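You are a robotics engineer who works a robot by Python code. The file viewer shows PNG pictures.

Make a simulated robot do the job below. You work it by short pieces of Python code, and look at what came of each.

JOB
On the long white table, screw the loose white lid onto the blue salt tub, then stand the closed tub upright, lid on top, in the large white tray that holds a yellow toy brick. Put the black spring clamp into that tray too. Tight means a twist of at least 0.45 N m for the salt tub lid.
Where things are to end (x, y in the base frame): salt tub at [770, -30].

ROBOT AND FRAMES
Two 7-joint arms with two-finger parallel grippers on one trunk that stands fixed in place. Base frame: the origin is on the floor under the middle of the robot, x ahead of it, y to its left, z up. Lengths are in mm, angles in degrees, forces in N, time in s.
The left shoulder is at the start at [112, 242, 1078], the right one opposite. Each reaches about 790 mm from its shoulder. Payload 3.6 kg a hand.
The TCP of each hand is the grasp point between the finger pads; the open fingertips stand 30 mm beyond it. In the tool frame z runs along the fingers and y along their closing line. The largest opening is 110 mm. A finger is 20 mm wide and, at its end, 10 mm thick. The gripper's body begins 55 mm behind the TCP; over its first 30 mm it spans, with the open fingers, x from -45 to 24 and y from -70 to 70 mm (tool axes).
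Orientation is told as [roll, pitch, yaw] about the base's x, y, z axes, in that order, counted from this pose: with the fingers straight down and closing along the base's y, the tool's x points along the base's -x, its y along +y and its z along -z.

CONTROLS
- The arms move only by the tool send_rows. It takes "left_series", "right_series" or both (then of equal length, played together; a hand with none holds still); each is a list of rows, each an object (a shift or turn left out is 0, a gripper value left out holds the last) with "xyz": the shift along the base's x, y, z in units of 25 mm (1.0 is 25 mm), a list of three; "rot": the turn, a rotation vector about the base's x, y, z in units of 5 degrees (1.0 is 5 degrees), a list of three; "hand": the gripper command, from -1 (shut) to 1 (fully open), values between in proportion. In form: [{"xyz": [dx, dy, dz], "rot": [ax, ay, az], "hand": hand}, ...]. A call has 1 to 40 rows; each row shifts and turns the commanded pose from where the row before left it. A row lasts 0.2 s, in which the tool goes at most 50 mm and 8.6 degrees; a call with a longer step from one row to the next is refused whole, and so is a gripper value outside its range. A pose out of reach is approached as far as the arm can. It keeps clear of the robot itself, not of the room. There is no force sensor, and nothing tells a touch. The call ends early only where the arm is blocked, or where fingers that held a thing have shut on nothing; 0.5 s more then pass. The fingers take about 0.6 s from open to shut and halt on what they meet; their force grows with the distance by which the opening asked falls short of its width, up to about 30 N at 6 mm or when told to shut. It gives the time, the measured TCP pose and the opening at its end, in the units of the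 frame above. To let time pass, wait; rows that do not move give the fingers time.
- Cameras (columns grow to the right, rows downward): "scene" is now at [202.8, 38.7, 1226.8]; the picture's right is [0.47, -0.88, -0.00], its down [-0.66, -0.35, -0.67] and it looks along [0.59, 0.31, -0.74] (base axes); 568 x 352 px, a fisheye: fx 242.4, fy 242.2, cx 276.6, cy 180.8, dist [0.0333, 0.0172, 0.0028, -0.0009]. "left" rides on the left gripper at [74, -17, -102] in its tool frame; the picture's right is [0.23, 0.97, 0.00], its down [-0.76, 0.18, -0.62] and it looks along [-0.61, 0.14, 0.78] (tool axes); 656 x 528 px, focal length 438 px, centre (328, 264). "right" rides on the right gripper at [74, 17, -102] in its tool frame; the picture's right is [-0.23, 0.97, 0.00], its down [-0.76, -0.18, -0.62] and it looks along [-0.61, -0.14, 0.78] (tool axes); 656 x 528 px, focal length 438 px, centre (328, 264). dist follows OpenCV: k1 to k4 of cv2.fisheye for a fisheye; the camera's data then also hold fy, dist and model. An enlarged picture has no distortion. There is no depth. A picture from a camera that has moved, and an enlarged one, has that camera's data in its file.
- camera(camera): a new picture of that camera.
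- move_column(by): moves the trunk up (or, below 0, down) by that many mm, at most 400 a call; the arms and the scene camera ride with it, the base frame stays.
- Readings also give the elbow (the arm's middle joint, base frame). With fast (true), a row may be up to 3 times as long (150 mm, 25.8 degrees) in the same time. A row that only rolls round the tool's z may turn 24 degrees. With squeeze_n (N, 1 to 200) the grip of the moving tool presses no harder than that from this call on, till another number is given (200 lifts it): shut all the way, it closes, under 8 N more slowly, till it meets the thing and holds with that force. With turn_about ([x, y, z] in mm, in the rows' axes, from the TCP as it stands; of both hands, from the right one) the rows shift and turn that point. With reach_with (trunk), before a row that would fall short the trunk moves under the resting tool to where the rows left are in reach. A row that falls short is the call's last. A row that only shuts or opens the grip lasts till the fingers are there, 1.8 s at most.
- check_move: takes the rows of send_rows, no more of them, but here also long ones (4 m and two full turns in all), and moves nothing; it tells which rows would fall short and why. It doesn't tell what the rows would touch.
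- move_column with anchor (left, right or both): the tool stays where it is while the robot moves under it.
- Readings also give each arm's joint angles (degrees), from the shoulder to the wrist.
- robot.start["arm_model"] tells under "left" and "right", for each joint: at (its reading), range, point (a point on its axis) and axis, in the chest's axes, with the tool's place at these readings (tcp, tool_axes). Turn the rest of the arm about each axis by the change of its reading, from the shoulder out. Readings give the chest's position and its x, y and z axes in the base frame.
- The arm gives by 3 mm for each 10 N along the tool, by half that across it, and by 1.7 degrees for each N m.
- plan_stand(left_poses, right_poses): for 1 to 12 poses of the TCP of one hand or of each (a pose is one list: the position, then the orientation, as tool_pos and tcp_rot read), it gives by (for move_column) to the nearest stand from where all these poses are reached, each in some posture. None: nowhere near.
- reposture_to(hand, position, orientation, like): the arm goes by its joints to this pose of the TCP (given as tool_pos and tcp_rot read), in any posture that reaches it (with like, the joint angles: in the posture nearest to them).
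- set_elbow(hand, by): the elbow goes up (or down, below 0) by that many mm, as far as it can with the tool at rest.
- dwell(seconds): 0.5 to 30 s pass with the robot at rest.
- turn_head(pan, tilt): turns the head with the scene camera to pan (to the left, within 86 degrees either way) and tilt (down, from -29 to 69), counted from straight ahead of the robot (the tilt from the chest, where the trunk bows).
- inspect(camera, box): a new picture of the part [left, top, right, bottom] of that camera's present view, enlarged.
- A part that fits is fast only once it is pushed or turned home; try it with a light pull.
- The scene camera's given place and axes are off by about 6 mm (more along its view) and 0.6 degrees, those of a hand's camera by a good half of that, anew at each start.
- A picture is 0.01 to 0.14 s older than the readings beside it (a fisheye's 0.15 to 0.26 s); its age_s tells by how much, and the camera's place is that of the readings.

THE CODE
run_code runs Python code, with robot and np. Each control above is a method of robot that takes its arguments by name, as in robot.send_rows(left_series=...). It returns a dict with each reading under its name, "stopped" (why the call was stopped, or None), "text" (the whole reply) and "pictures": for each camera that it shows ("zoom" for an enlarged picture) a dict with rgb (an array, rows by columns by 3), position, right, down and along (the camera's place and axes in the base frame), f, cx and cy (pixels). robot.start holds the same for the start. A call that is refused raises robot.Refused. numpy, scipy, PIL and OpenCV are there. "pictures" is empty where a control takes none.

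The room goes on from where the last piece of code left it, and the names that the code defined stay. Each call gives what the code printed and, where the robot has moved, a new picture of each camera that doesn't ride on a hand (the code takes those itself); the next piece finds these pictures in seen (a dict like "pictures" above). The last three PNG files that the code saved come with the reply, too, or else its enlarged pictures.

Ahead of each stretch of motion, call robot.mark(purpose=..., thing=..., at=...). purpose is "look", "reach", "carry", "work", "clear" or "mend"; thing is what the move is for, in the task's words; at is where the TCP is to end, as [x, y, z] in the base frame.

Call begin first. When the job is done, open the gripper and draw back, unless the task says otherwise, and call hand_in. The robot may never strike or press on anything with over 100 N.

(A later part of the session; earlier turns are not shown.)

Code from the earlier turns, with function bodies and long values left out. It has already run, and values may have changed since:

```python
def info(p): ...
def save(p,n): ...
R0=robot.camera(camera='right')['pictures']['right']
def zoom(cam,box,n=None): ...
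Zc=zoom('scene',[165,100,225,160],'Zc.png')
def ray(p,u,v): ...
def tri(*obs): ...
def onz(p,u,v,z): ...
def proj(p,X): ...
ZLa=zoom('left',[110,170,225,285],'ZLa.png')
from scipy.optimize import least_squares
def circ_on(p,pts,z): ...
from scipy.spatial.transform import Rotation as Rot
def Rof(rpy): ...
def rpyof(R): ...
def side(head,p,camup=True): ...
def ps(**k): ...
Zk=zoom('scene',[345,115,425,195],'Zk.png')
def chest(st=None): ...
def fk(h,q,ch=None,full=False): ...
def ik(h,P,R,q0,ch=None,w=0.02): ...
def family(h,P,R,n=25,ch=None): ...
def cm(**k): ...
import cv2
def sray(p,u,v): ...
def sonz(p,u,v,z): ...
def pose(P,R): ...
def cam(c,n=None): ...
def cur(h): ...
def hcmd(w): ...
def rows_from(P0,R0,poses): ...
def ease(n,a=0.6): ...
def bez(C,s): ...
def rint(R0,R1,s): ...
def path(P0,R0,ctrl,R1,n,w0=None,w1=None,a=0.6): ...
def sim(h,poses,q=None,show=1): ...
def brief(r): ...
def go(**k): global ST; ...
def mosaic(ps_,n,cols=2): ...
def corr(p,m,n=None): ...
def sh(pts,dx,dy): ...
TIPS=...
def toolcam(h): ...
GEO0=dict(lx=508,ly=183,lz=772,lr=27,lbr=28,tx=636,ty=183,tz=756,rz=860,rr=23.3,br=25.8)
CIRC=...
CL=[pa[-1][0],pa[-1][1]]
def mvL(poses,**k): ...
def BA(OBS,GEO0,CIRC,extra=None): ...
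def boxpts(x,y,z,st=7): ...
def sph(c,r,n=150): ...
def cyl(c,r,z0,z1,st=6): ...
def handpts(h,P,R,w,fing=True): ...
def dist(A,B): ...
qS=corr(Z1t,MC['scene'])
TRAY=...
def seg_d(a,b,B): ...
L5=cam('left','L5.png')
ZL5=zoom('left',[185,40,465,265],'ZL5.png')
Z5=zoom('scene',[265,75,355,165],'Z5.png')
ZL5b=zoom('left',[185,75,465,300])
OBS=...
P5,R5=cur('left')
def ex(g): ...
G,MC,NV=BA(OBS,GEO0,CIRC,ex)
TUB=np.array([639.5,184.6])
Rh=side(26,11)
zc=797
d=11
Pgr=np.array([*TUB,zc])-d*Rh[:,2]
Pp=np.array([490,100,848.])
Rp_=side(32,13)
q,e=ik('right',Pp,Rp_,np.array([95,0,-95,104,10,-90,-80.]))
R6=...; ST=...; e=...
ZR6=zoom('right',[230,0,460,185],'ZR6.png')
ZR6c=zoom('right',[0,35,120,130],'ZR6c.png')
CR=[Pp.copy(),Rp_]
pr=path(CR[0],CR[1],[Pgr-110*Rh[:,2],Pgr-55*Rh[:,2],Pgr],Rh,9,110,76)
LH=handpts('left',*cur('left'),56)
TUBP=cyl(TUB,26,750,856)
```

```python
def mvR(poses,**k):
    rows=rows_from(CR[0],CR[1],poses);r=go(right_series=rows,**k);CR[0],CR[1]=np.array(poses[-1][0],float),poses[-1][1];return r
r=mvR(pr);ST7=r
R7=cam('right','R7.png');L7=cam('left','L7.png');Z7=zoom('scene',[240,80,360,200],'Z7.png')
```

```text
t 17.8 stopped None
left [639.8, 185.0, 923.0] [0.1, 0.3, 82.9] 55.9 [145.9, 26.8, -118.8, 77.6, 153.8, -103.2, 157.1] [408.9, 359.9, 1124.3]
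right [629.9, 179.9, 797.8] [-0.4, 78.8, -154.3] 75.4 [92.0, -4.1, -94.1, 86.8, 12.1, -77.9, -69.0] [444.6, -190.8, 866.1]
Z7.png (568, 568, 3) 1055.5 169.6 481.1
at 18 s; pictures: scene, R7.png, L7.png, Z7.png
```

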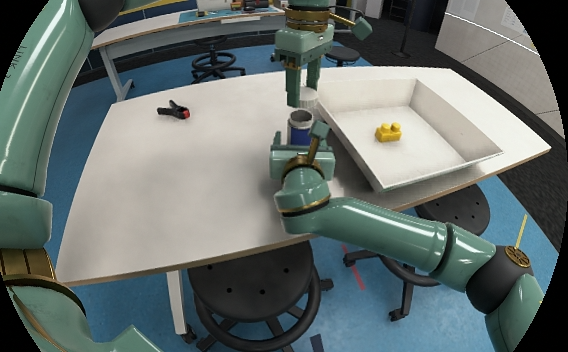

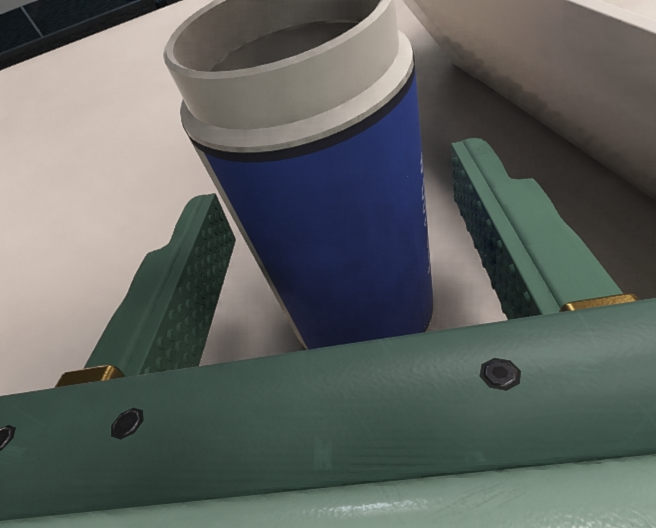

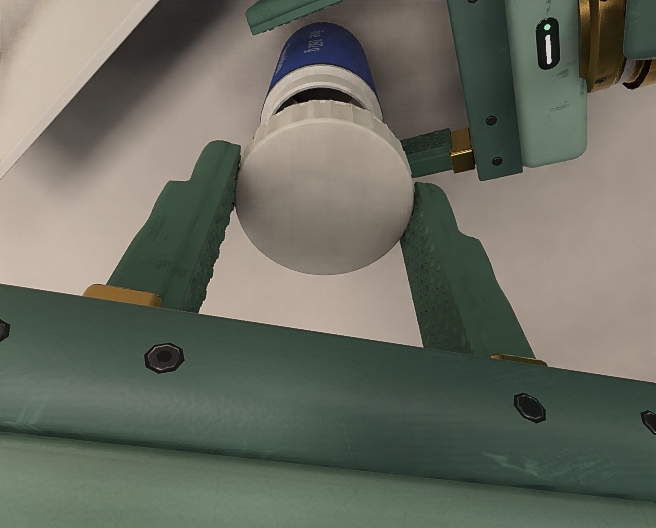

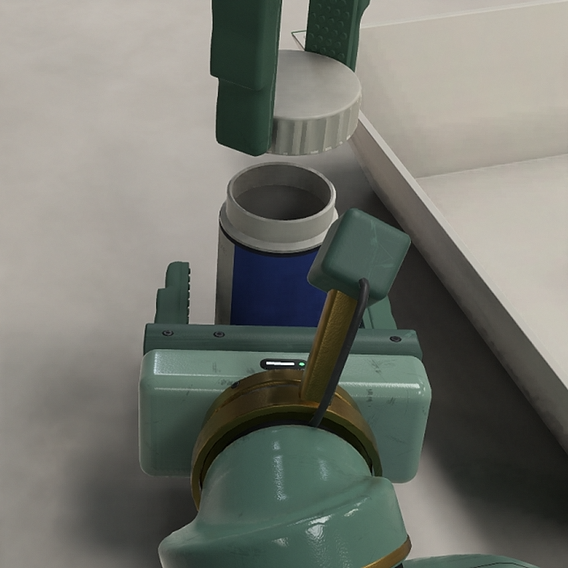

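```python
TIPS['right']+=[(75.4,-1,1,215,194),(75.4,-1,-1,235,240),(75.4,1,1,452,144),(75.4,1,-1,455,198)]
rim7=[(164,55),(175,71),(200,79),(240,76),(300,61),(350,37),(385,8),(185,22),(215,2)]
rimi7=[(174,55),(190,68),(215,71),(260,65),(310,49),(355,24),(378,2),(190,27),(225,2)]
OBS+=[('right','R7',R7,'rim',rim7),('right','R7',R7,'rimi',rimi7),('right','R6',ZR6,'bot',[(275,458),(300,483),(345,493),(400,485),(445,464),(475,435),(485,410)])]
G,MC,NV=BA(OBS,GEO0,CIRC,ex)
P,R=cur('right');print(NV['R7'])
c,_=circ_on(corr(R7,MC['right']),rim7,G['rz']);print(c)
t=R.T@(np.array([c[0],c[1],797])-P);t2=R.T@(np.array([G['tx'],G['ty'],797])-P);print(t,t2)
if abs(t[1])<1.5 and abs(t2[1])<1.5:
    r=mvR([(CR[0],CR[1],0)],squeeze_n=30);ST8=r
    R8=cam('right','R8.png');L8=cam('left');ZL8=zoom('left',[185,40,465,265],'ZL8.png');Z8=zoom('scene',[265,75,345,155],'Z8.png')
```

```text
rms 0.69 {'lx': (509.6, 0.3), 'ly': (185.7, 0.3), 'lz': (764.5, 0.6), 'lr': (28.0, 0.1), 'lbr': (28.7, 0.1), 'tx': (639.6, 0.4), 'ty': (184.4, 0.4), 'tz': (749.9, 0.6), 'rz': (855.7, 0.6), 'rr': (23.5, 0.1), 'br': (26.1, 0.1), 'ri': (21.2, 0.1), 'hx': (638.7, 0.3), 'hy': (185.5, 0.5), 'hz': (905.8, 0.6)}
{'left': array([ 0.58,  3.13,  3.48,  0.21, -0.04,  0.51]), 'right': array([-1.52,  1.  ,  4.53,  0.06, -0.19, -0.13]), 'scene': array([ 1.19,  1.03,  7.59, -0.42, -0.13, -0.48])} [ 0.56 -0.61  0.78]
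[-0.42 -0.05 -0.2   0.04 -0.04  0.  ]
[639.1 183.5  23.4]
[1.13 0.81 9.81] [ 1.3   0.21 10.66]
t 18.8 stopped None
left [639.9, 185.1, 922.9] [0.1, 0.3, 82.9] 55.9 [145.9, 26.8, -118.8, 77.6, 153.8, -103.2, 157.1] [408.9, 359.9, 1124.3]
right [630.0, 179.9, 797.7] [-0.5, 78.8, -154.4] 51.4 [92.0, -4.1, -94.0, 86.8, 12.3, -78.0, -69.1] [444.6, -190.8, 866.1]
ZL8.png (528, 656, 3) 1025.5 335.0 525.2
Z8.png (568, 568, 3) 1540.2 86.3 732.2
at 19 s; pictures: scene, R8.png, ZL8.png, Z8.png
```

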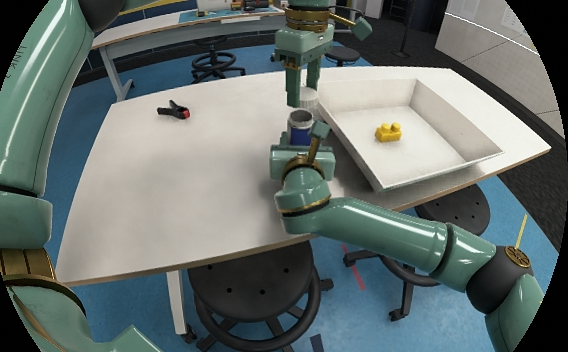

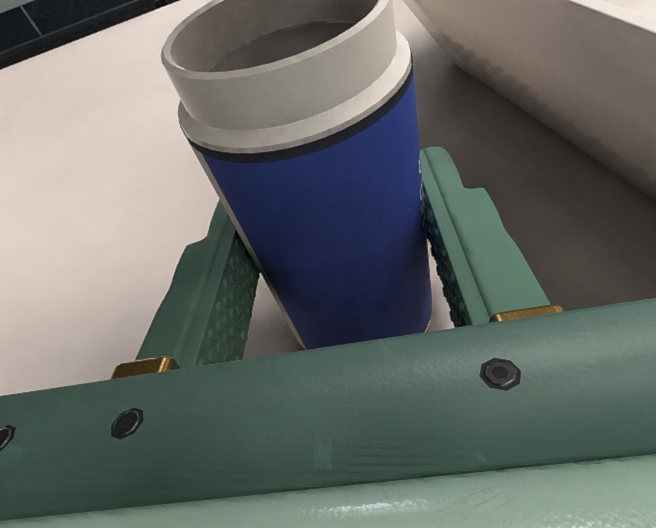

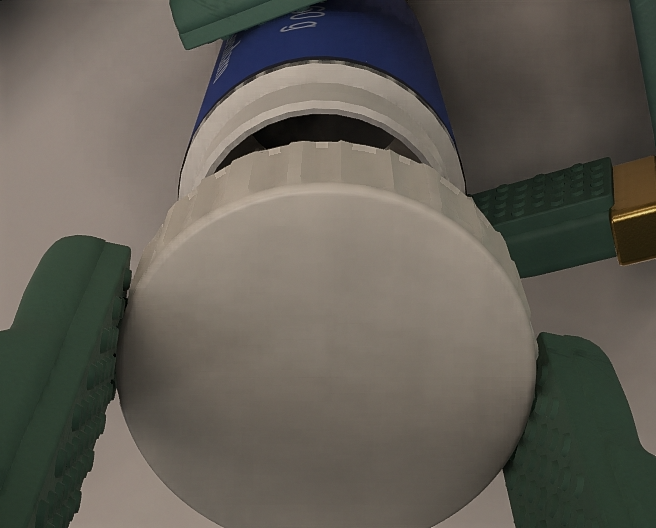

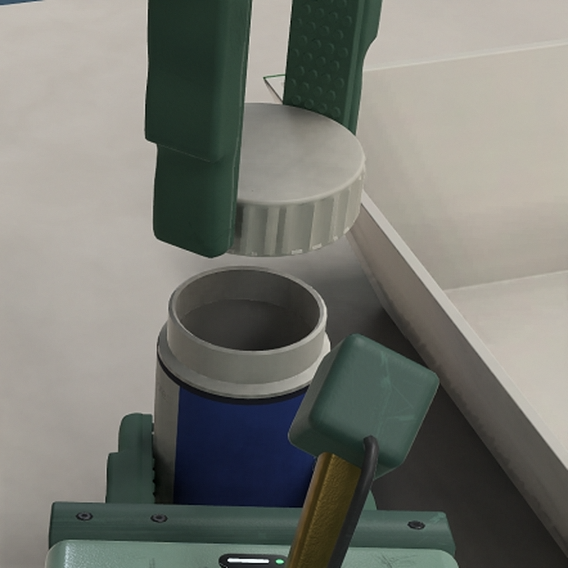

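```python
robot.mark(purpose='carry',thing='white lid',at=[639,184.3,880])
r=mvL(path(CL[0],CL[1],[[638.6,183.9,894.5]],Rof([0,0,83]),4));ST9=r
R9=cam('right','R9.png');ZL9=zoom('left',[185,20,465,245],'ZL9.png');Z9=zoom('scene',[272,85,332,145],'Z9.png')
```

```text
t 20.0 stopped None
left [637.3, 185.1, 893.5] [0.1, 0.3, 82.9] 55.9 [143.2, 27.8, -119.0, 80.4, 149.4, -98.9, 156.9] [411.1, 365.6, 1110.3]
right [629.8, 180.0, 797.8] [-0.5, 78.8, -154.4] 51.4 [92.0, -4.1, -94.0, 86.8, 12.3, -78.0, -69.1] [444.6, -190.8, 866.1]
ZL9.png (528, 656, 3) 1025.5 335.0 572.1
Z9.png (568, 568, 3) 2080.0 50.9 877.4
at 20 s; pictures: scene, R9.png, ZL9.png, Z9.png
```

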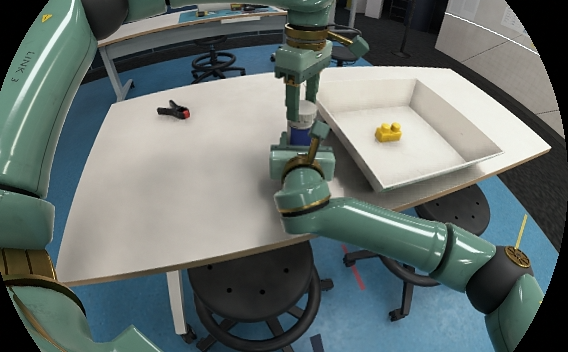

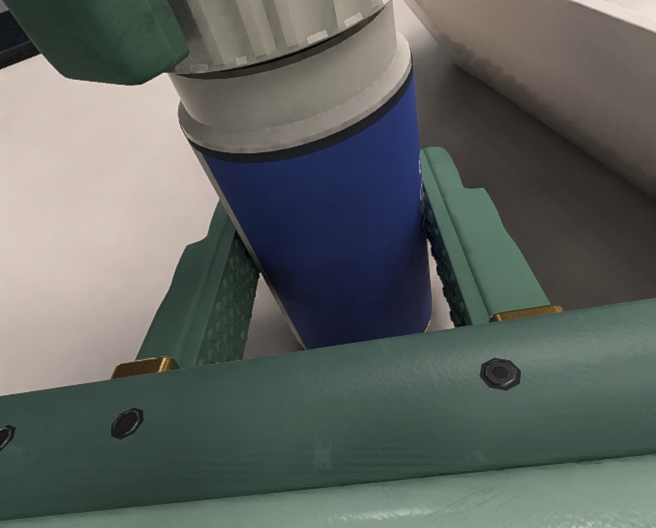

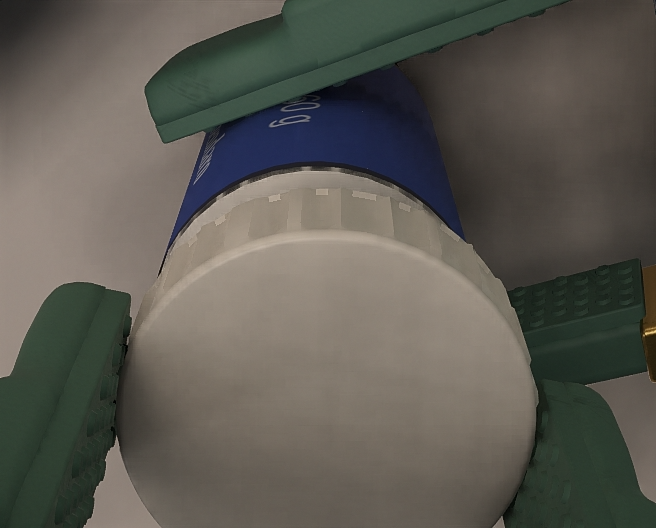

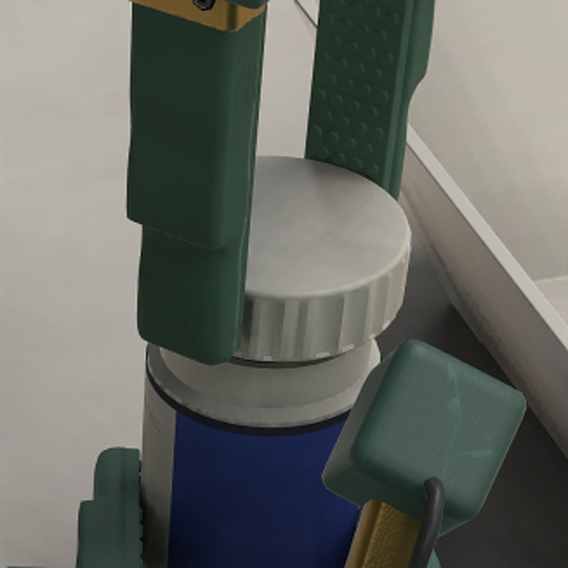

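```python
O2=[('right','R9',R9,'hlb',[(175,72),(200,73),(245,66),(290,55),(330,38),(360,22),(385,6)]),
('right','R9',R9,'rim',[(185,78),(215,80),(260,73),(300,61),(345,39),(375,17),(161,56),(183,22),(213,2)]),
('right','R9',R9,'band',[(190,139),(215,151),(250,154),(290,149),(330,136),(370,115),(400,90),(412,68)]),
('left','L9',ZL9,'band',[(200,212),(240,184),(280,170),(320,166),(360,172),(400,187),(440,216)]),
('left','L9',ZL9,'hl',sh([(117,365),(145,275),(225,208),(328,183),(430,207),(510,275),(536,365),(505,468),(432,527),(224,527),(150,465)],0,-47)),
('left','L9',ZL9,'hlb',sh([(176,204),(235,160),(290,143),(340,141),(390,150),(440,177),(475,203)],0,-47)),
('scene','S9',Z9,'hl',[(255,156),(305,158),(370,180),(411,235),(380,277),(310,296),(250,296)]),
('scene','S9',Z9,'hlb',[(240,358),(280,361),(330,356),(370,342),(403,305)]),
('scene','S9',Z9,'band',[(147,372),(175,402),(220,422),(270,428),(320,422),(345,412)]),
('scene','S9',Z8,'rim',[(168,305),(195,276),(245,267),(300,282),(327,315),(300,343),(250,352),(195,338)])]
def small(O,g0,C,prior=None):
    keys=list(g0);views=sorted({o[1] for o in O})
    def f(x):
        g=dict(zip(keys,x));n={v:x[len(keys)+6*k:len(keys)+6*k+6] for k,v in enumerate(views)};res=[]
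        for c,v,p,k,pts in O:
            q=corr(p,MC[c],n[v]);cx,cy,z,r_=C[k](g)
            res+=[(np.hypot(*(onz(q,u,w,z)[:2]-[cx,cy]))-r_)/.3 for u,w in pts]
        for v in views: res+=list(n[v]/[.6,.6,.6,.1,.1,.1])
        if prior: res+=prior(g)
        return np.array(res)
    s=least_squares(f,np.r_[list(g0.values()),np.zeros(6*len(views))]);sd=np.sqrt(np.diag(np.linalg.pinv(s.jac.T@s.jac)))
    print('rms',np.sqrt(np.mean(s.fun**2)).round(2),{k:(round(float(v),1),round(float(e),1)) for k,v,e in zip(keys,s.x,sd)})
    return dict(zip(keys,s.x))
C2=dict(hl=lambda g:(g['hx'],g['hy'],g['hz']+14.6,28.0),hlb=lambda g:(g['hx'],g['hy'],g['hz'],g['lbr']),rim=lambda g:(g['tx'],g['ty'],855.7,23.5),band=lambda g:(g['tx'],g['ty'],g['bz'],g['br']))
g9=small(O2,dict(hx=638,hy=185,hz=860,lbr=28.5,tx=639,ty=185,bz=840,br=26.3),C2)
```

```text
rms 1.68 {'hx': (639.3, 0.5), 'hy': (184.5, 0.4), 'hz': (860.3, 0.1), 'lbr': (28.9, 0.1), 'tx': (639.4, 0.5), 'ty': (185.3, 0.4), 'bz': (842.3, 0.2), 'br': (26.8, 0.2)}
at 20 s; pictures: none, as the robot has not moved
```

```python
AX=np.array([639.0,184.6])
Ry=lambda y:Rof([0,0,y])
r=mvL([([*AX,892],Ry(83),None),([*AX,888.5],Ry(83),None),([*AX,885],Ry(83),None),([*AX,882],Ry(83),None),([*AX,880.5],Ry(83),None)]);ST10=r
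R10=cam('right','R10.png');ZL10=zoom('left',[185,20,465,245],'ZL10.png');Z10=zoom('scene',[272,85,332,145],'Z10.png')
```

```text
t 21.5 stopped None
left [638.6, 184.3, 882.5] [-0.2, 0.2, 82.8] 55.9 [141.9, 28.1, -119.0, 80.9, 147.5, -97.3, 156.5] [411.8, 366.5, 1102.0]
right [629.4, 180.1, 797.7] [-0.9, 78.8, -154.6] 51.4 [91.9, -4.1, -94.1, 86.8, 12.2, -77.9, -69.0] [444.6, -190.8, 866.1]
ZL10.png (528, 656, 3) 1025.5 335.0 572.1
Z10.png (568, 568, 3) 2080.0 50.9 877.4
at 21 s; pictures: scene, R10.png, ZL10.png, Z10.png
```

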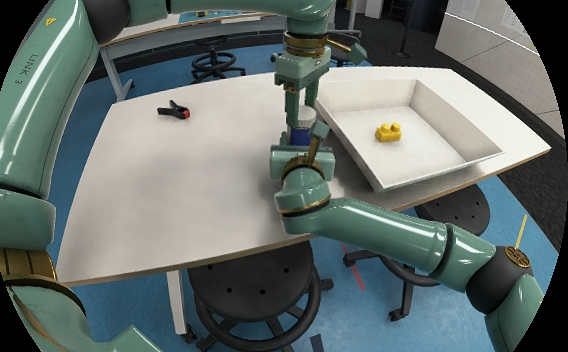

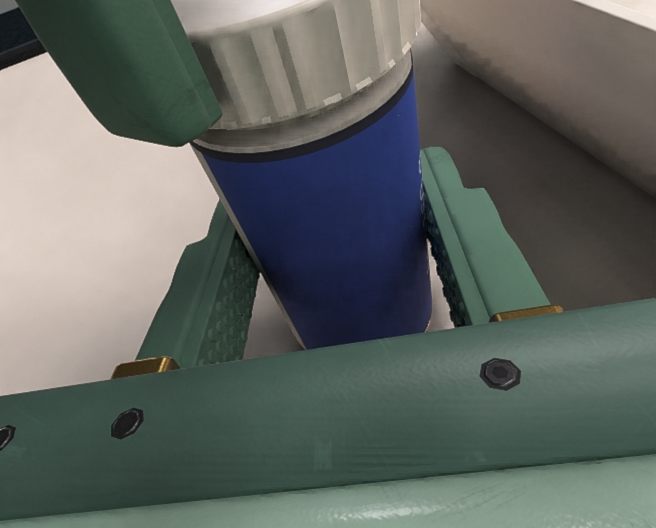

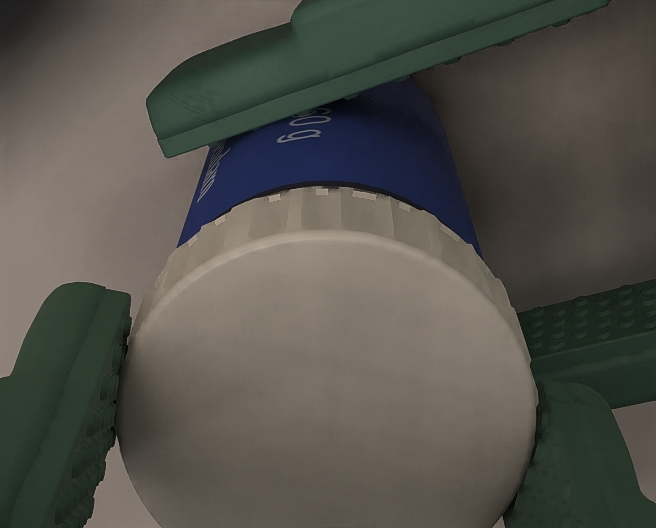

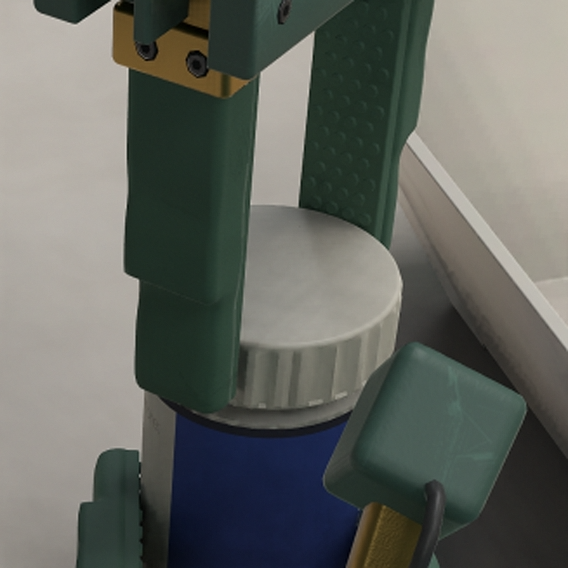

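```python
robot.mark(purpose='work',thing='white lid',at=[639,184.6,880])
YAW=83.0
def turn(steps,dz=0):
    global YAW
    ys=YAW-np.cumsum(steps);zs=CL[0][2]+dz*np.cumsum(steps)/np.sum(steps)
    r=mvL([([*AX,z],Ry(y),None) for y,z in zip(ys,zs)]);YAW=float(ys[-1])
    print('cmd yaw',YAW,'lag',round((r['left_tcp_rot'][2]-YAW+180)%360-180,2),'cmd z',CL[0][2]);return r
try: r=turn([6,11]+[13]*12+[7])
except robot.Refused as e:
    print(e);r=turn([6]+[8.4]*20+[6])
R11=cam('right','R11.png');L11=cam('left','L11.png');Z11=zoom('scene',[262,75,342,155],'Z11.png')
```

```text
t 24.9 stopped None
left [639.3, 184.7, 880.6] [-0.1, 0.2, -97.0] 55.9 [116.1, 31.1, -77.3, 80.7, 139.5, -132.9, 2.0] [439.2, 381.9, 998.6]
right [629.8, 180.3, 797.7] [0.1, 79.0, -154.0] 51.4 [91.9, -4.2, -94.0, 86.7, 12.1, -78.2, -69.0] [446.4, -188.6, 865.2]
cmd yaw -97.0 lag 0.0 cmd z 880.5
Z11.png (568, 568, 3) 1548.7 106.5 733.9
at 25 s; pictures: scene, R11.png, L11.png, Z11.png
```

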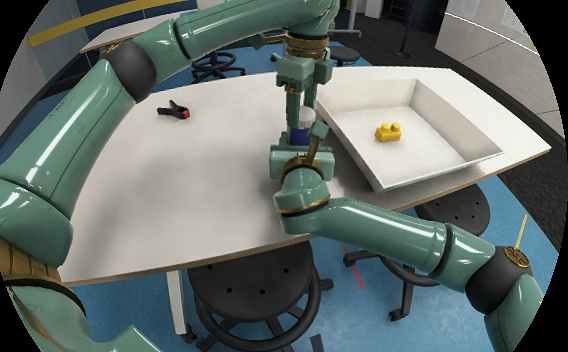

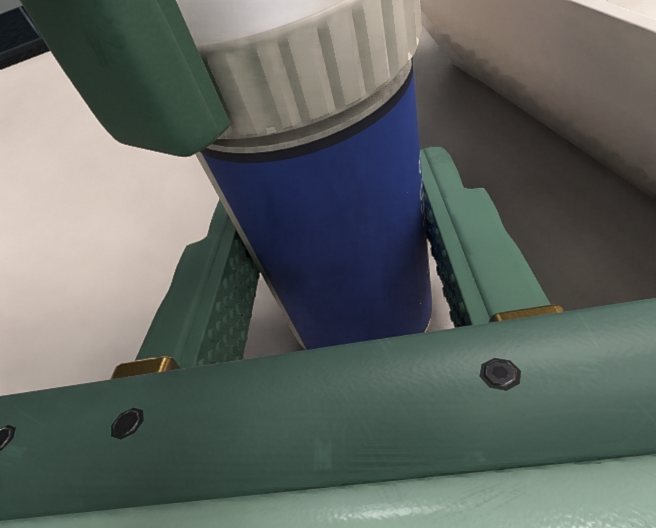

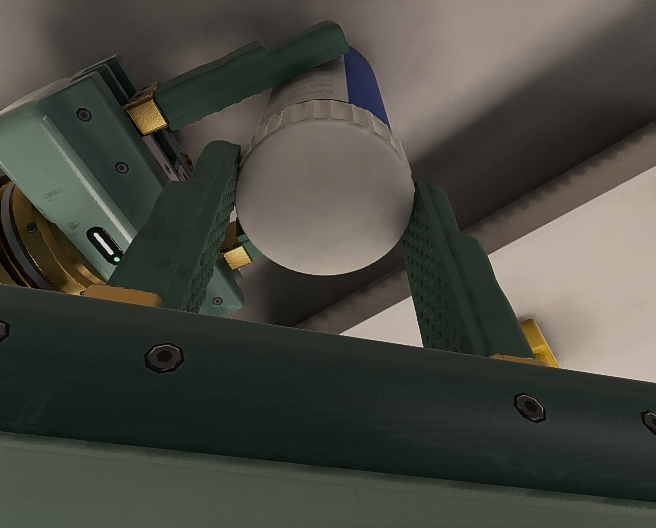

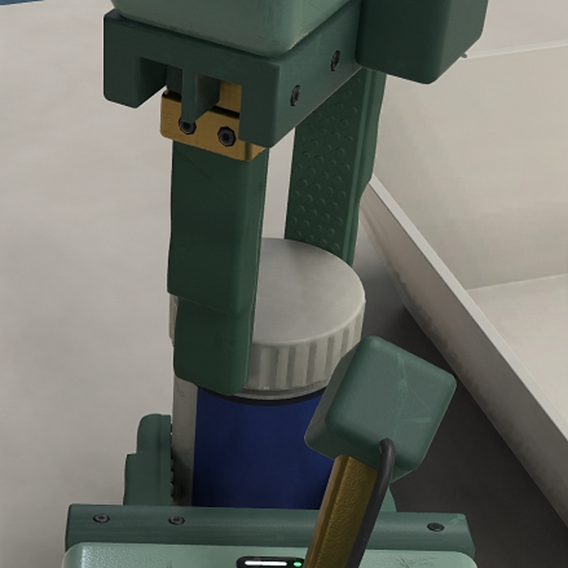

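```python
r=turn([6]+[8.4]*10,dz=-1.5)
R12=cam('right','R12.png');L12=cam('left','L12.png')
```

```text
t 27.4 stopped None
left [640.6, 184.5, 880.6] [-0.2, 0.3, 173.2] 55.9 [111.6, 30.2, -70.1, 81.2, 139.7, -140.1, -82.6] [441.4, 374.7, 979.2]
right [630.0, 180.3, 797.9] [0.0, 78.7, -154.5] 51.3 [91.8, -4.5, -93.8, 86.5, 12.4, -78.7, -69.0] [444.6, -186.7, 862.7]
cmd yaw -187.0 lag 0.2 cmd z 879.0
at 27 s; pictures: scene, R12.png, L12.png
```

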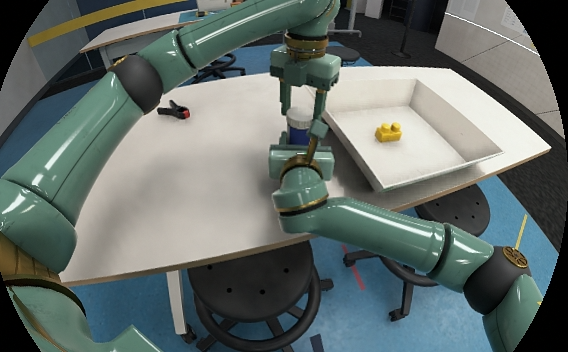

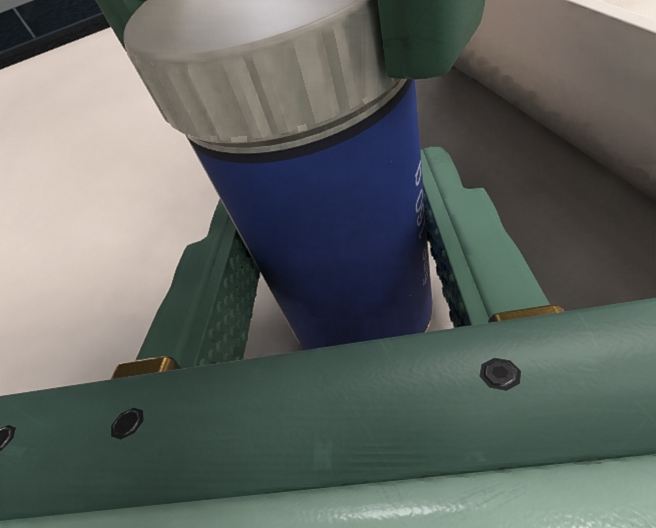

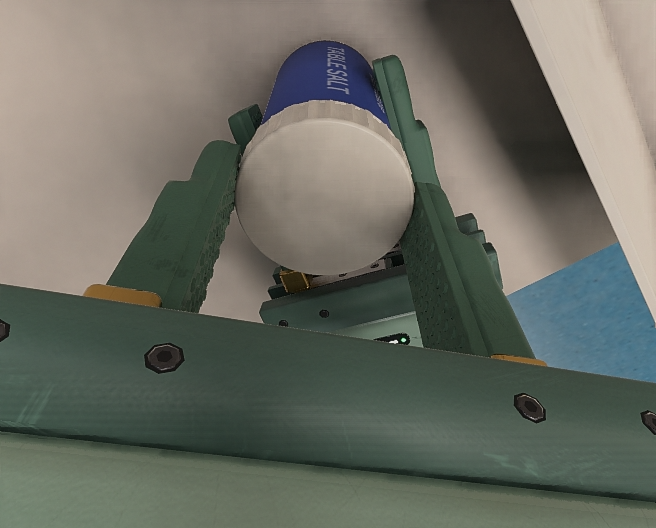

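```python
ST12=ST
for nm,s in (('8',ST8),('9',ST9),('10',ST10),('12',ST12)):
    out=[]
    for h in ('left','right'):
        Rm=Rof(s[h+'_tcp_rot']);P,Rk=fk(h,s[h+'_joint angles'],chest(s))
        Rc=Rh if h=='right' else Ry(83 if nm!='12' else -187)
        out+=[Rot.from_matrix(Rm@Rc.T).as_rotvec(degrees=True),Rot.from_matrix(Rk@Rc.T).as_rotvec(degrees=True)]
    print(nm,*out,s['chest position'])
def A_(p): return np.stack([p['right'],p['down'],p['along']],1)
for nm,p in (('8',R8),('9',R9),('10',R10),('11',R11),('12',R12)):
    print(nm,Rot.from_matrix(A_(p)@A_(R8).T).as_rotvec(degrees=True),p['position'])
R12b=cam('right');L12b=cam('left')
print(Rot.from_matrix(A_(R12b)@A_(R8).T).as_rotvec(degrees=True),R12b['position'])
mosaic([R8,R11,R12,R12b],'M.png')
ZL12b=zoom('left',[185,75,465,300]);mosaic([ZL5b,ZL12b],'M2.png')
```

```text
8 [-0.29  0.14 -0.1 ] [-0.27  0.05 -0.14] [-0.    0.22  0.09] [-0.02  0.16 -0.01] [138.8, -0.2, 982.4]
9 [-0.29  0.14 -0.1 ] [-0.25  0.06 -0.11] [-0.    0.22  0.09] [-0.02  0.16 -0.01] [138.8, -0.3, 982.4]
10 [-0.22 -0.17 -0.2 ] [-0.25 -0.16 -0.14] [0.07 0.26 0.28] [0.03 0.21 0.09] [138.2, -0.3, 982.6]
12 [ 0.16 -0.32  0.2 ] [ 0.17 -0.25  0.3 ] [-0.13  0.27 -0.5 ] [-0.02  0.11 -0.49] [138.2, 0.4, 981.2]
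8 [ 0.  0. -0.] [559.6 126.3 890.7]
9 [-0.    0.03  0.01] [559.5 126.4 890.7]
10 [ 0.07 -0.    0.04] [559.1 126.4 890.6]
11 [-0.08 -0.09 -0.02] [559.6 127.2 889.8]
12 [-0.17 -0.11 -0.42] [560.5 127.3 891.4]
[-0.17 -0.11 -0.42] [560.5 127.3 891.4]
None (528, 656, 3) 1025.5 335.0 443.2
at 27 s; pictures: M.png, M2.png
```

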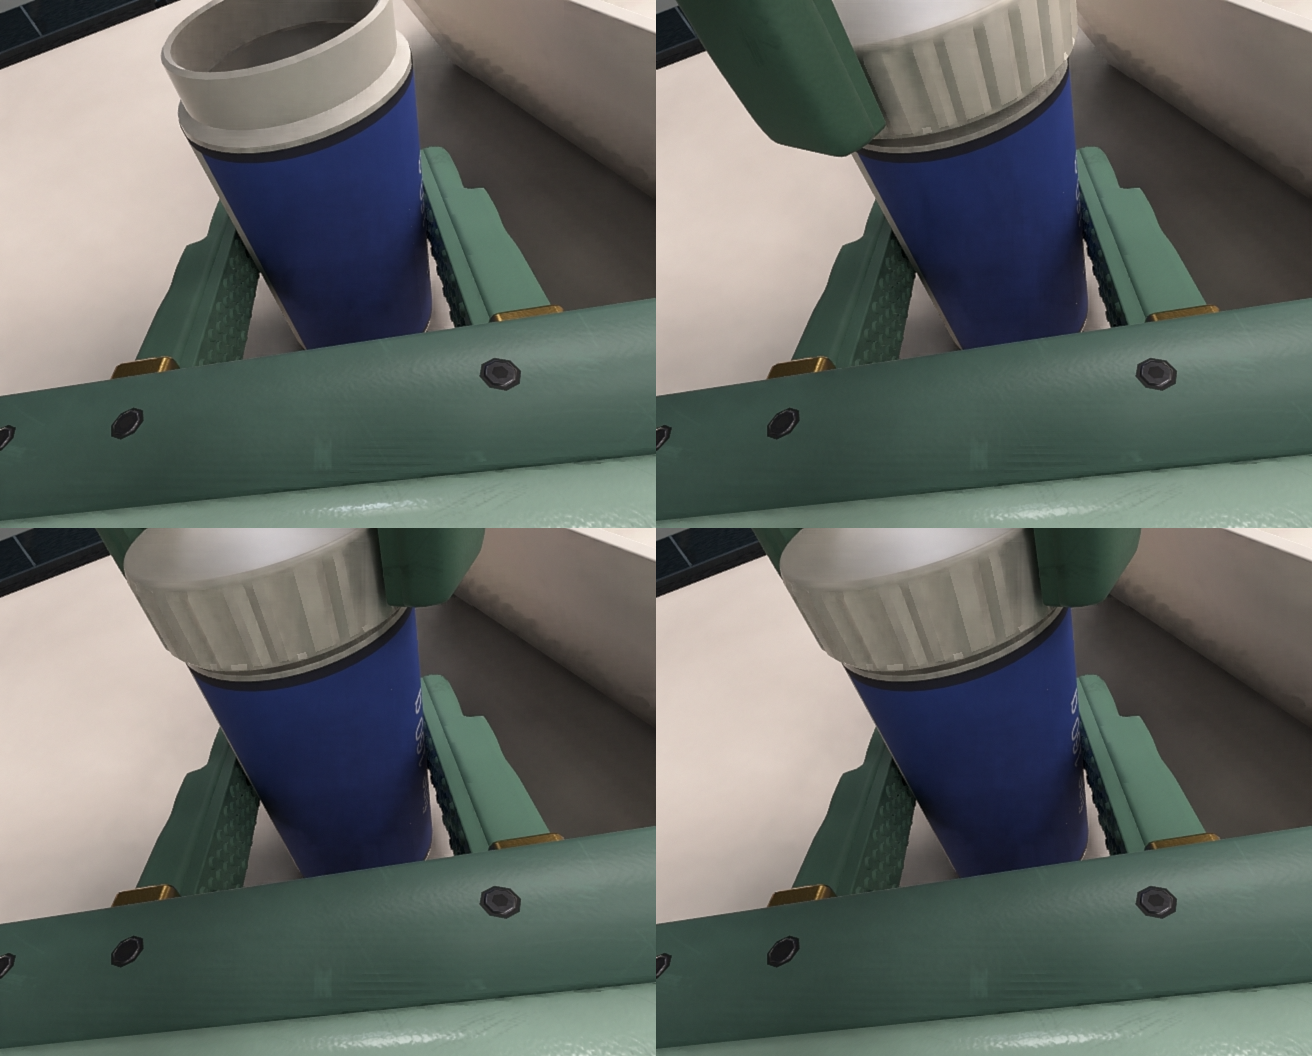

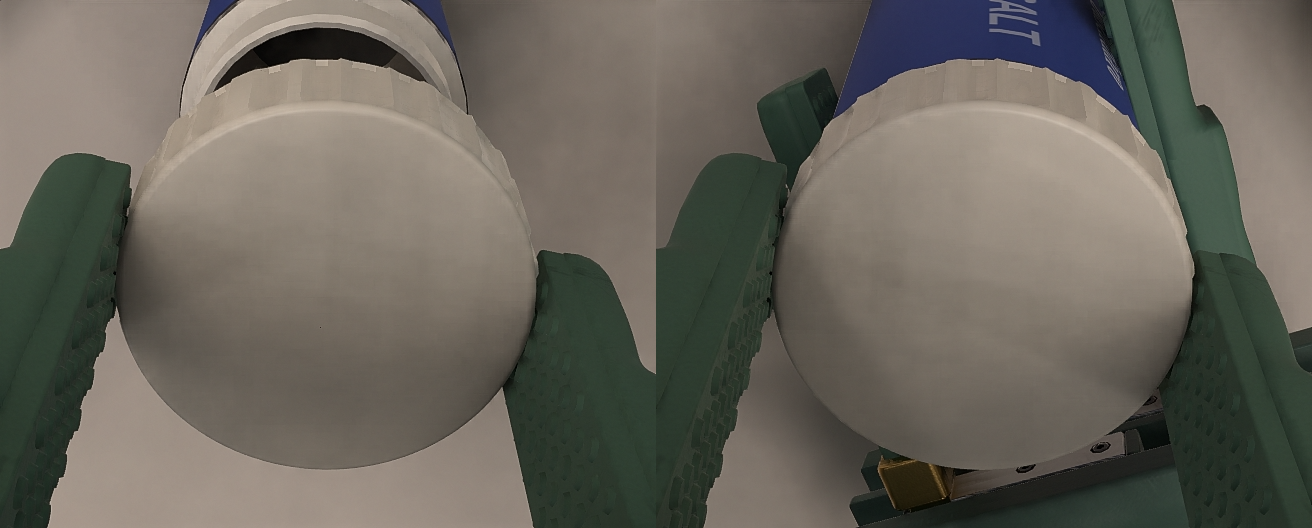

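```python
def defl(s=None):
    s=s or ST;out=[]
    for h,Rc in (('left',CL[1]),('right',CR[1])):
        Rm=Rof(s[h+'_tcp_rot']);P,Rk=fk(h,s[h+'_joint angles'],chest(s))
        out+=[Rot.from_matrix(Rm@Rc.T).as_rotvec(degrees=True),Rot.from_matrix(Rk@Rc.T).as_rotvec(degrees=True)]
    print('defl',*out)
ZR12=zoom('right',[220,60,480,300])
r=robot.dwell(seconds=1.0);ST=r;brief(r);defl()
ZR13=zoom('right',[220,60,480,300]);ZL13b=zoom('left',[185,75,465,300]);R13=cam('right');L13=cam('left')
def unwrap(p,c,ctr,r_,z0,z1,a0,a1,res=8):
    q=corr(p,MC[c]);a=np.radians(np.arange(a0,a1,1/res*2));z=np.arange(z1,z0,-np.radians(2/res)*r_)
    Aa,Zz=np.meshgrid(a,z);X=np.stack([ctr[0]+r_*np.cos(Aa),ctr[1]+r_*np.sin(Aa),Zz],-1)
    uv=proj(q,X.reshape(-1,3)).reshape(*Aa.shape,2).astype(np.float32)
    return cv2.remap(np.asarray(p['rgb']).astype(np.uint8),uv[...,0],uv[...,1],cv2.INTER_LINEAR)
mosaic([unwrap(p,'right',(639.3,184.6),26.4,780,862,130,300) for p in (R8,R11,R12,R13)],'M.png')
a=np.asarray(ZL5b['rgb'])[40:160,150:500];b=np.asarray(ZL13b['rgb'])[40:160,150:500]
mosaic([cv2.resize(x.astype(np.uint8),None,fx=3,fy=3,interpolation=cv2.INTER_CUBIC) for x in (a,b)],'M2.png',1)
```

```text
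None (528, 656, 3) 963.0 279.6 448.8
t 28.4 stopped None
left [640.5, 184.4, 880.5] [-0.2, 0.3, 173.2] 55.9 [111.6, 30.2, -70.1, 81.2, 139.6, -140.1, -82.5] [441.4, 374.7, 979.2]
right [630.1, 180.1, 797.8] [-0.1, 78.9, -154.4] 50.7 [91.8, -4.4, -93.9, 86.6, 12.3, -78.6, -69.0] [444.8, -188.7, 863.3]
defl [ 0.16 -0.32  0.2 ] [ 0.23 -0.31  0.43] [-0.03  0.1  -0.3 ] [-0.07  0.08 -0.39]
None (528, 656, 3) 963.0 279.6 448.8
None (528, 656, 3) 1025.5 335.0 443.2
at 28 s; pictures: scene, M.png, M2.png
```

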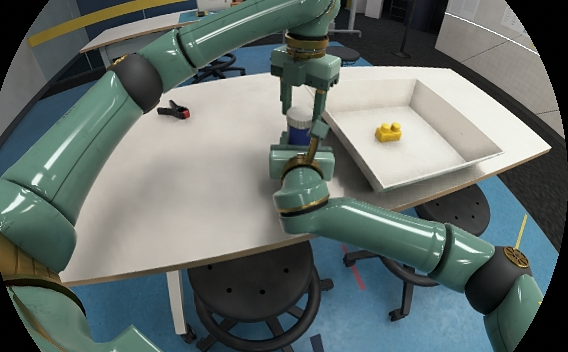

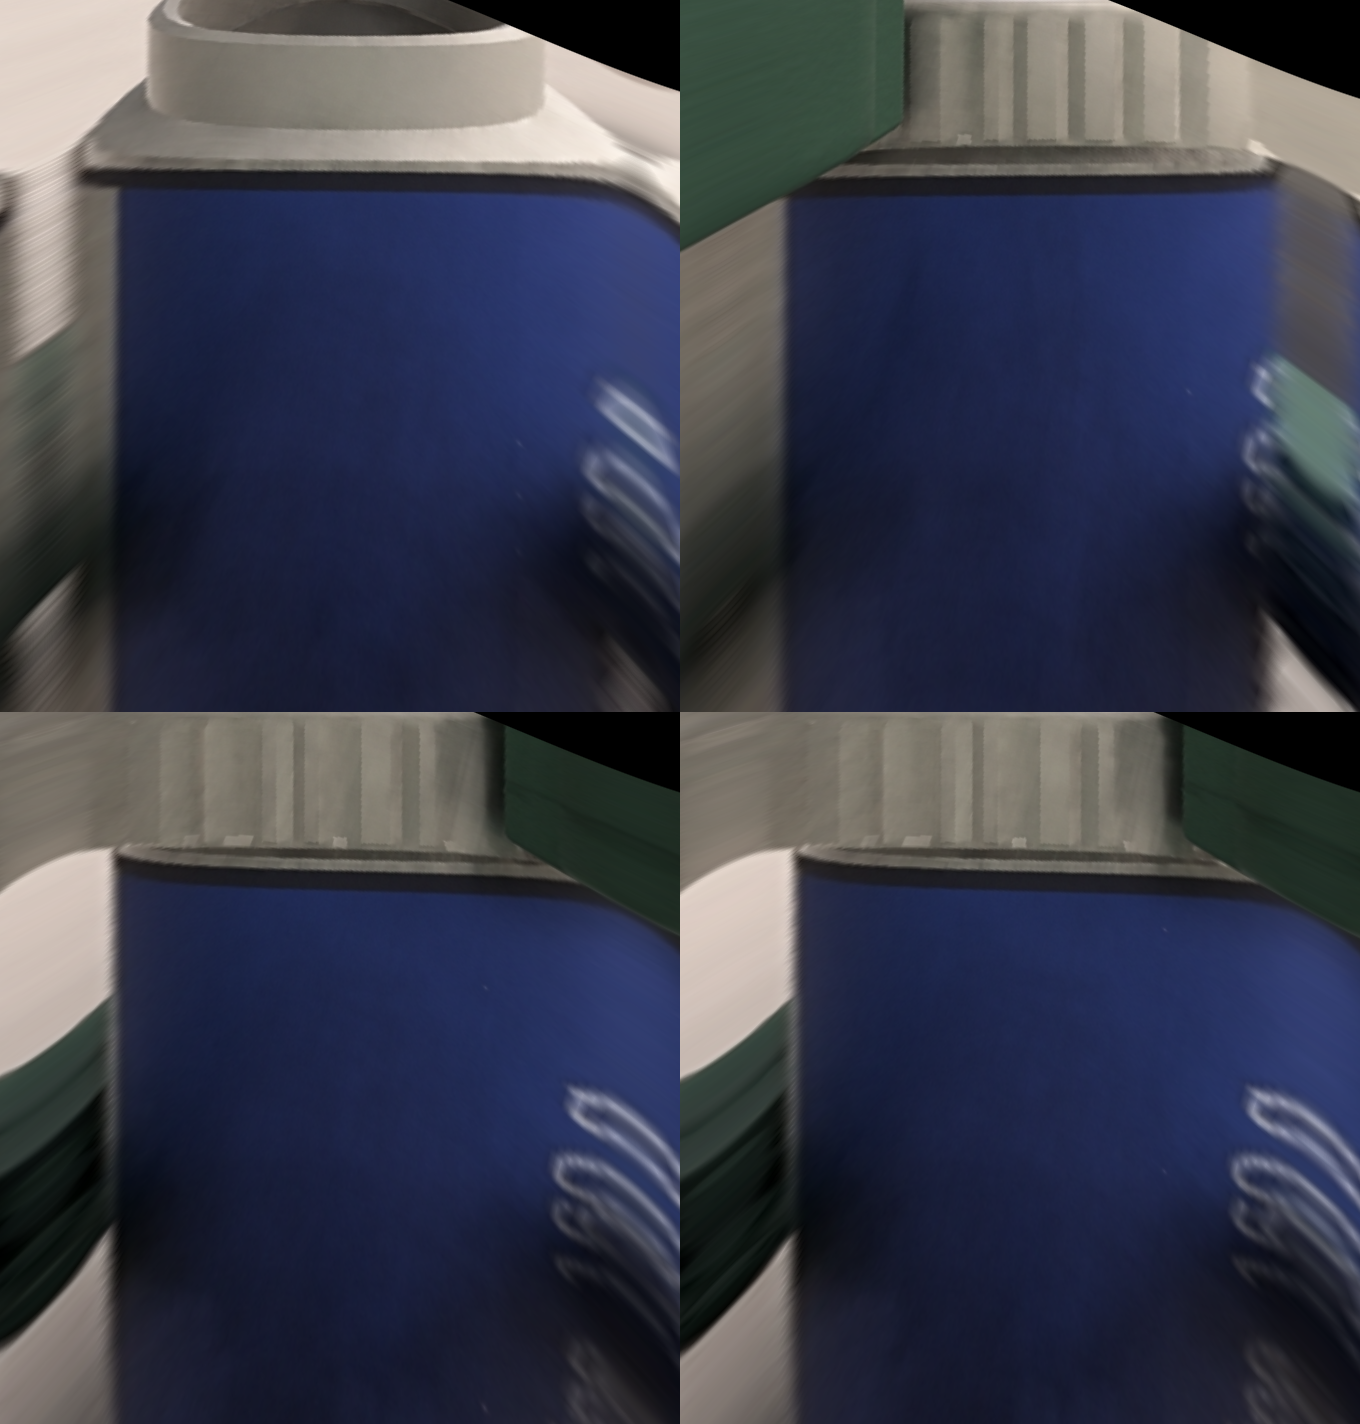

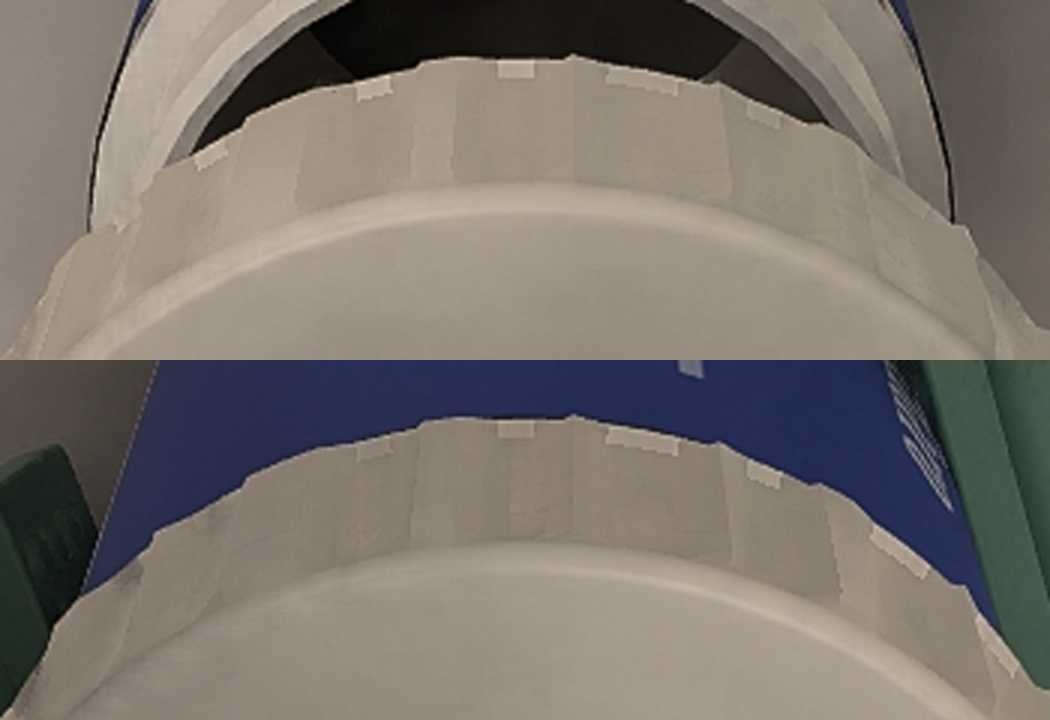

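```python
def mvB(pl,pr_,**k):
    a=rows_from(CL[0],CL[1],pl);b=rows_from(CR[0],CR[1],pr_)
    r=go(left_series=a,right_series=b,**k)
    CL[0],CL[1]=np.array(pl[-1][0],float),pl[-1][1];CR[0],CR[1]=np.array(pr_[-1][0],float),pr_[-1][1];return r
ys=YAW-np.array([1,4,8,11]);pl=[([*AX,z],Ry(y),0) for y,z in zip(ys,[878.5,878,878,878])]
r=mvB(pl,[(CR[0],CR[1],0)]*4,squeeze_n=200);YAW=float(ys[-1]);defl()
ZR14=zoom('right',[220,60,480,300]);ZL14b=zoom('left',[185,75,465,300]);R14=cam('right');L14=cam('left')
mosaic([ZR13,ZR14,ZL13b,ZL14b],'M.png')
```

```text
t 29.5 stopped None
left [641.0, 184.4, 880.5] [-0.2, 0.4, 163.5] 55.9 [110.9, 30.0, -69.1, 81.2, 139.4, -141.0, -91.9] [438.8, 373.4, 974.8]
right [629.6, 179.5, 798.4] [0.1, 78.9, -155.2] 50.4 [91.3, -4.8, -93.6, 86.4, 12.5, -79.9, -68.8] [445.0, -189.3, 860.2]
defl [ 0.07 -0.44  1.5 ] [ 0.24 -0.49  1.47] [-0.06  0.08 -1.3 ] [-0.13  0.11 -1.26]
None (528, 656, 3) 963.0 279.6 448.8
None (528, 656, 3) 1025.5 335.0 443.2
at 30 s; pictures: scene, M.png
```

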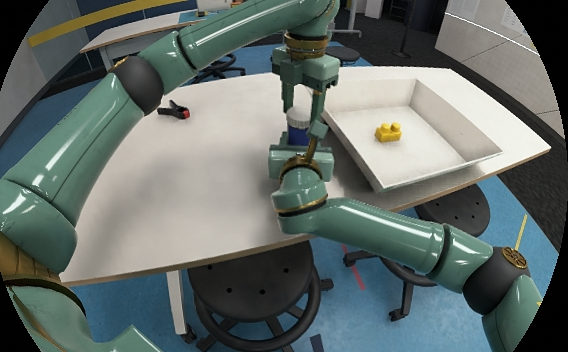

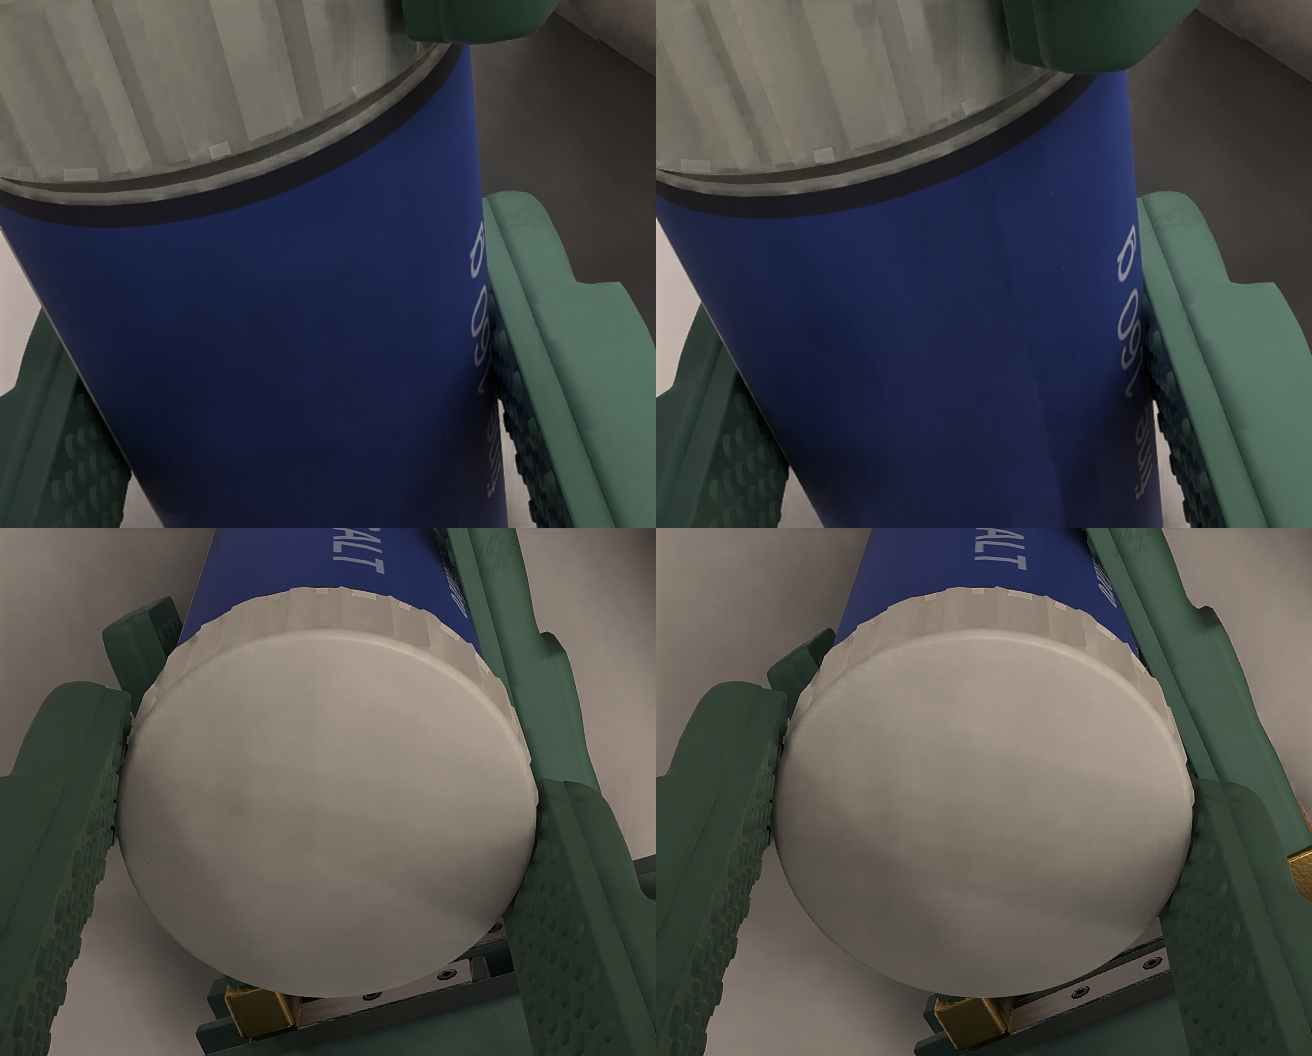

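```python
Z14c=zoom('scene',[148,85,198,135],'Z14c.png')
qa=corr(Zc,MC['scene']);qb=corr(ZR6c,MC['right'])
print('pivot',tri((qa,323,273),(qb,228,227)))
print('far handle tip',tri((qa,257,198),(qb,183,135)))
print('jaw',tri((qa,400,306),(qb,345,255)))
for uv in [(160,262),(257,198),(323,273),(412,310),(310,300),(362,262),(343,320),(398,274)]: print(uv,onz(qa,*uv,772))
for uv in [(168,308),(243,318),(285,325),(318,340),(352,358),(408,360)]: print(uv,onz(qa,*uv,750))
qk=corr(Zk,MC['scene'])
print('studs',tri((qk,213,241),(qS,321,257)),tri((qk,275,233),(qS,364,252)))
print('brick top',[onz(qS,*uv,778) for uv in [(286,265),(303,290),(385,280)]], 'stud',[onz(qS,*uv,796) for uv in [(321,257),(364,252)]])
print('brick corner',tri((qk,191,287),(qS,303,290),(corr(R0,MC['right']),486,301)))
Z14t=zoom('scene',[330,90,450,200],'Z14t.png')
```

```text
Z14c.png (568, 568, 3) 2091.5 1276.2 966.0
pivot (array([647.5, 569.5, 769.1]), [1.1, 1.1])
far handle tip (array([677.2, 630.8, 767.2]), [1.6, 1.6])
jaw (array([646.5, 531. , 767.1]), [0.9, 0.9])
(160, 262) [618.22 626.26 772.  ]
(257, 198) [670.   623.54 772.  ]
(323, 273) [643.03 565.4  772.  ]
(412, 310) [640.82 519.63 772.  ]
(310, 300) [627.17 558.03 772.  ]
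(362, 262) [655.93 556.88 772.  ]
(343, 320) [623.42 538.54 772.  ]
(398, 274) [656.44 539.35 772.  ]
(168, 308) [616.6 629.7 750. ]
(243, 318) [625.9 598.8 750. ]
(285, 325) [630.36 581.02 750.  ]
(318, 340) [629.14 563.03 750.  ]
(352, 358) [626.66 543.75 750.  ]
(408, 360) [636.06 523.8  750.  ]
studs (array([797.6,  22.5, 797.8]), [0.1, 0.1]) (array([817.1,  -2.8, 798.5]), [0.0, 0.0])
brick top [array([808.32,  42.26, 778.  ]), array([783.38,  25.33, 778.  ]), array([823.57, -24.2 , 778.  ])] stud [array([800.58,  22.51, 796.  ]), array([821.41,  -3.17, 796.  ])]
brick corner (array([759.2,  22.2, 790.4]), [5.9, 4.7, 10.1])
Z14t.png (568, 568, 3) 856.8 -192.1 442.7
at 30 s; pictures: Z14c.png, Z14t.png
```

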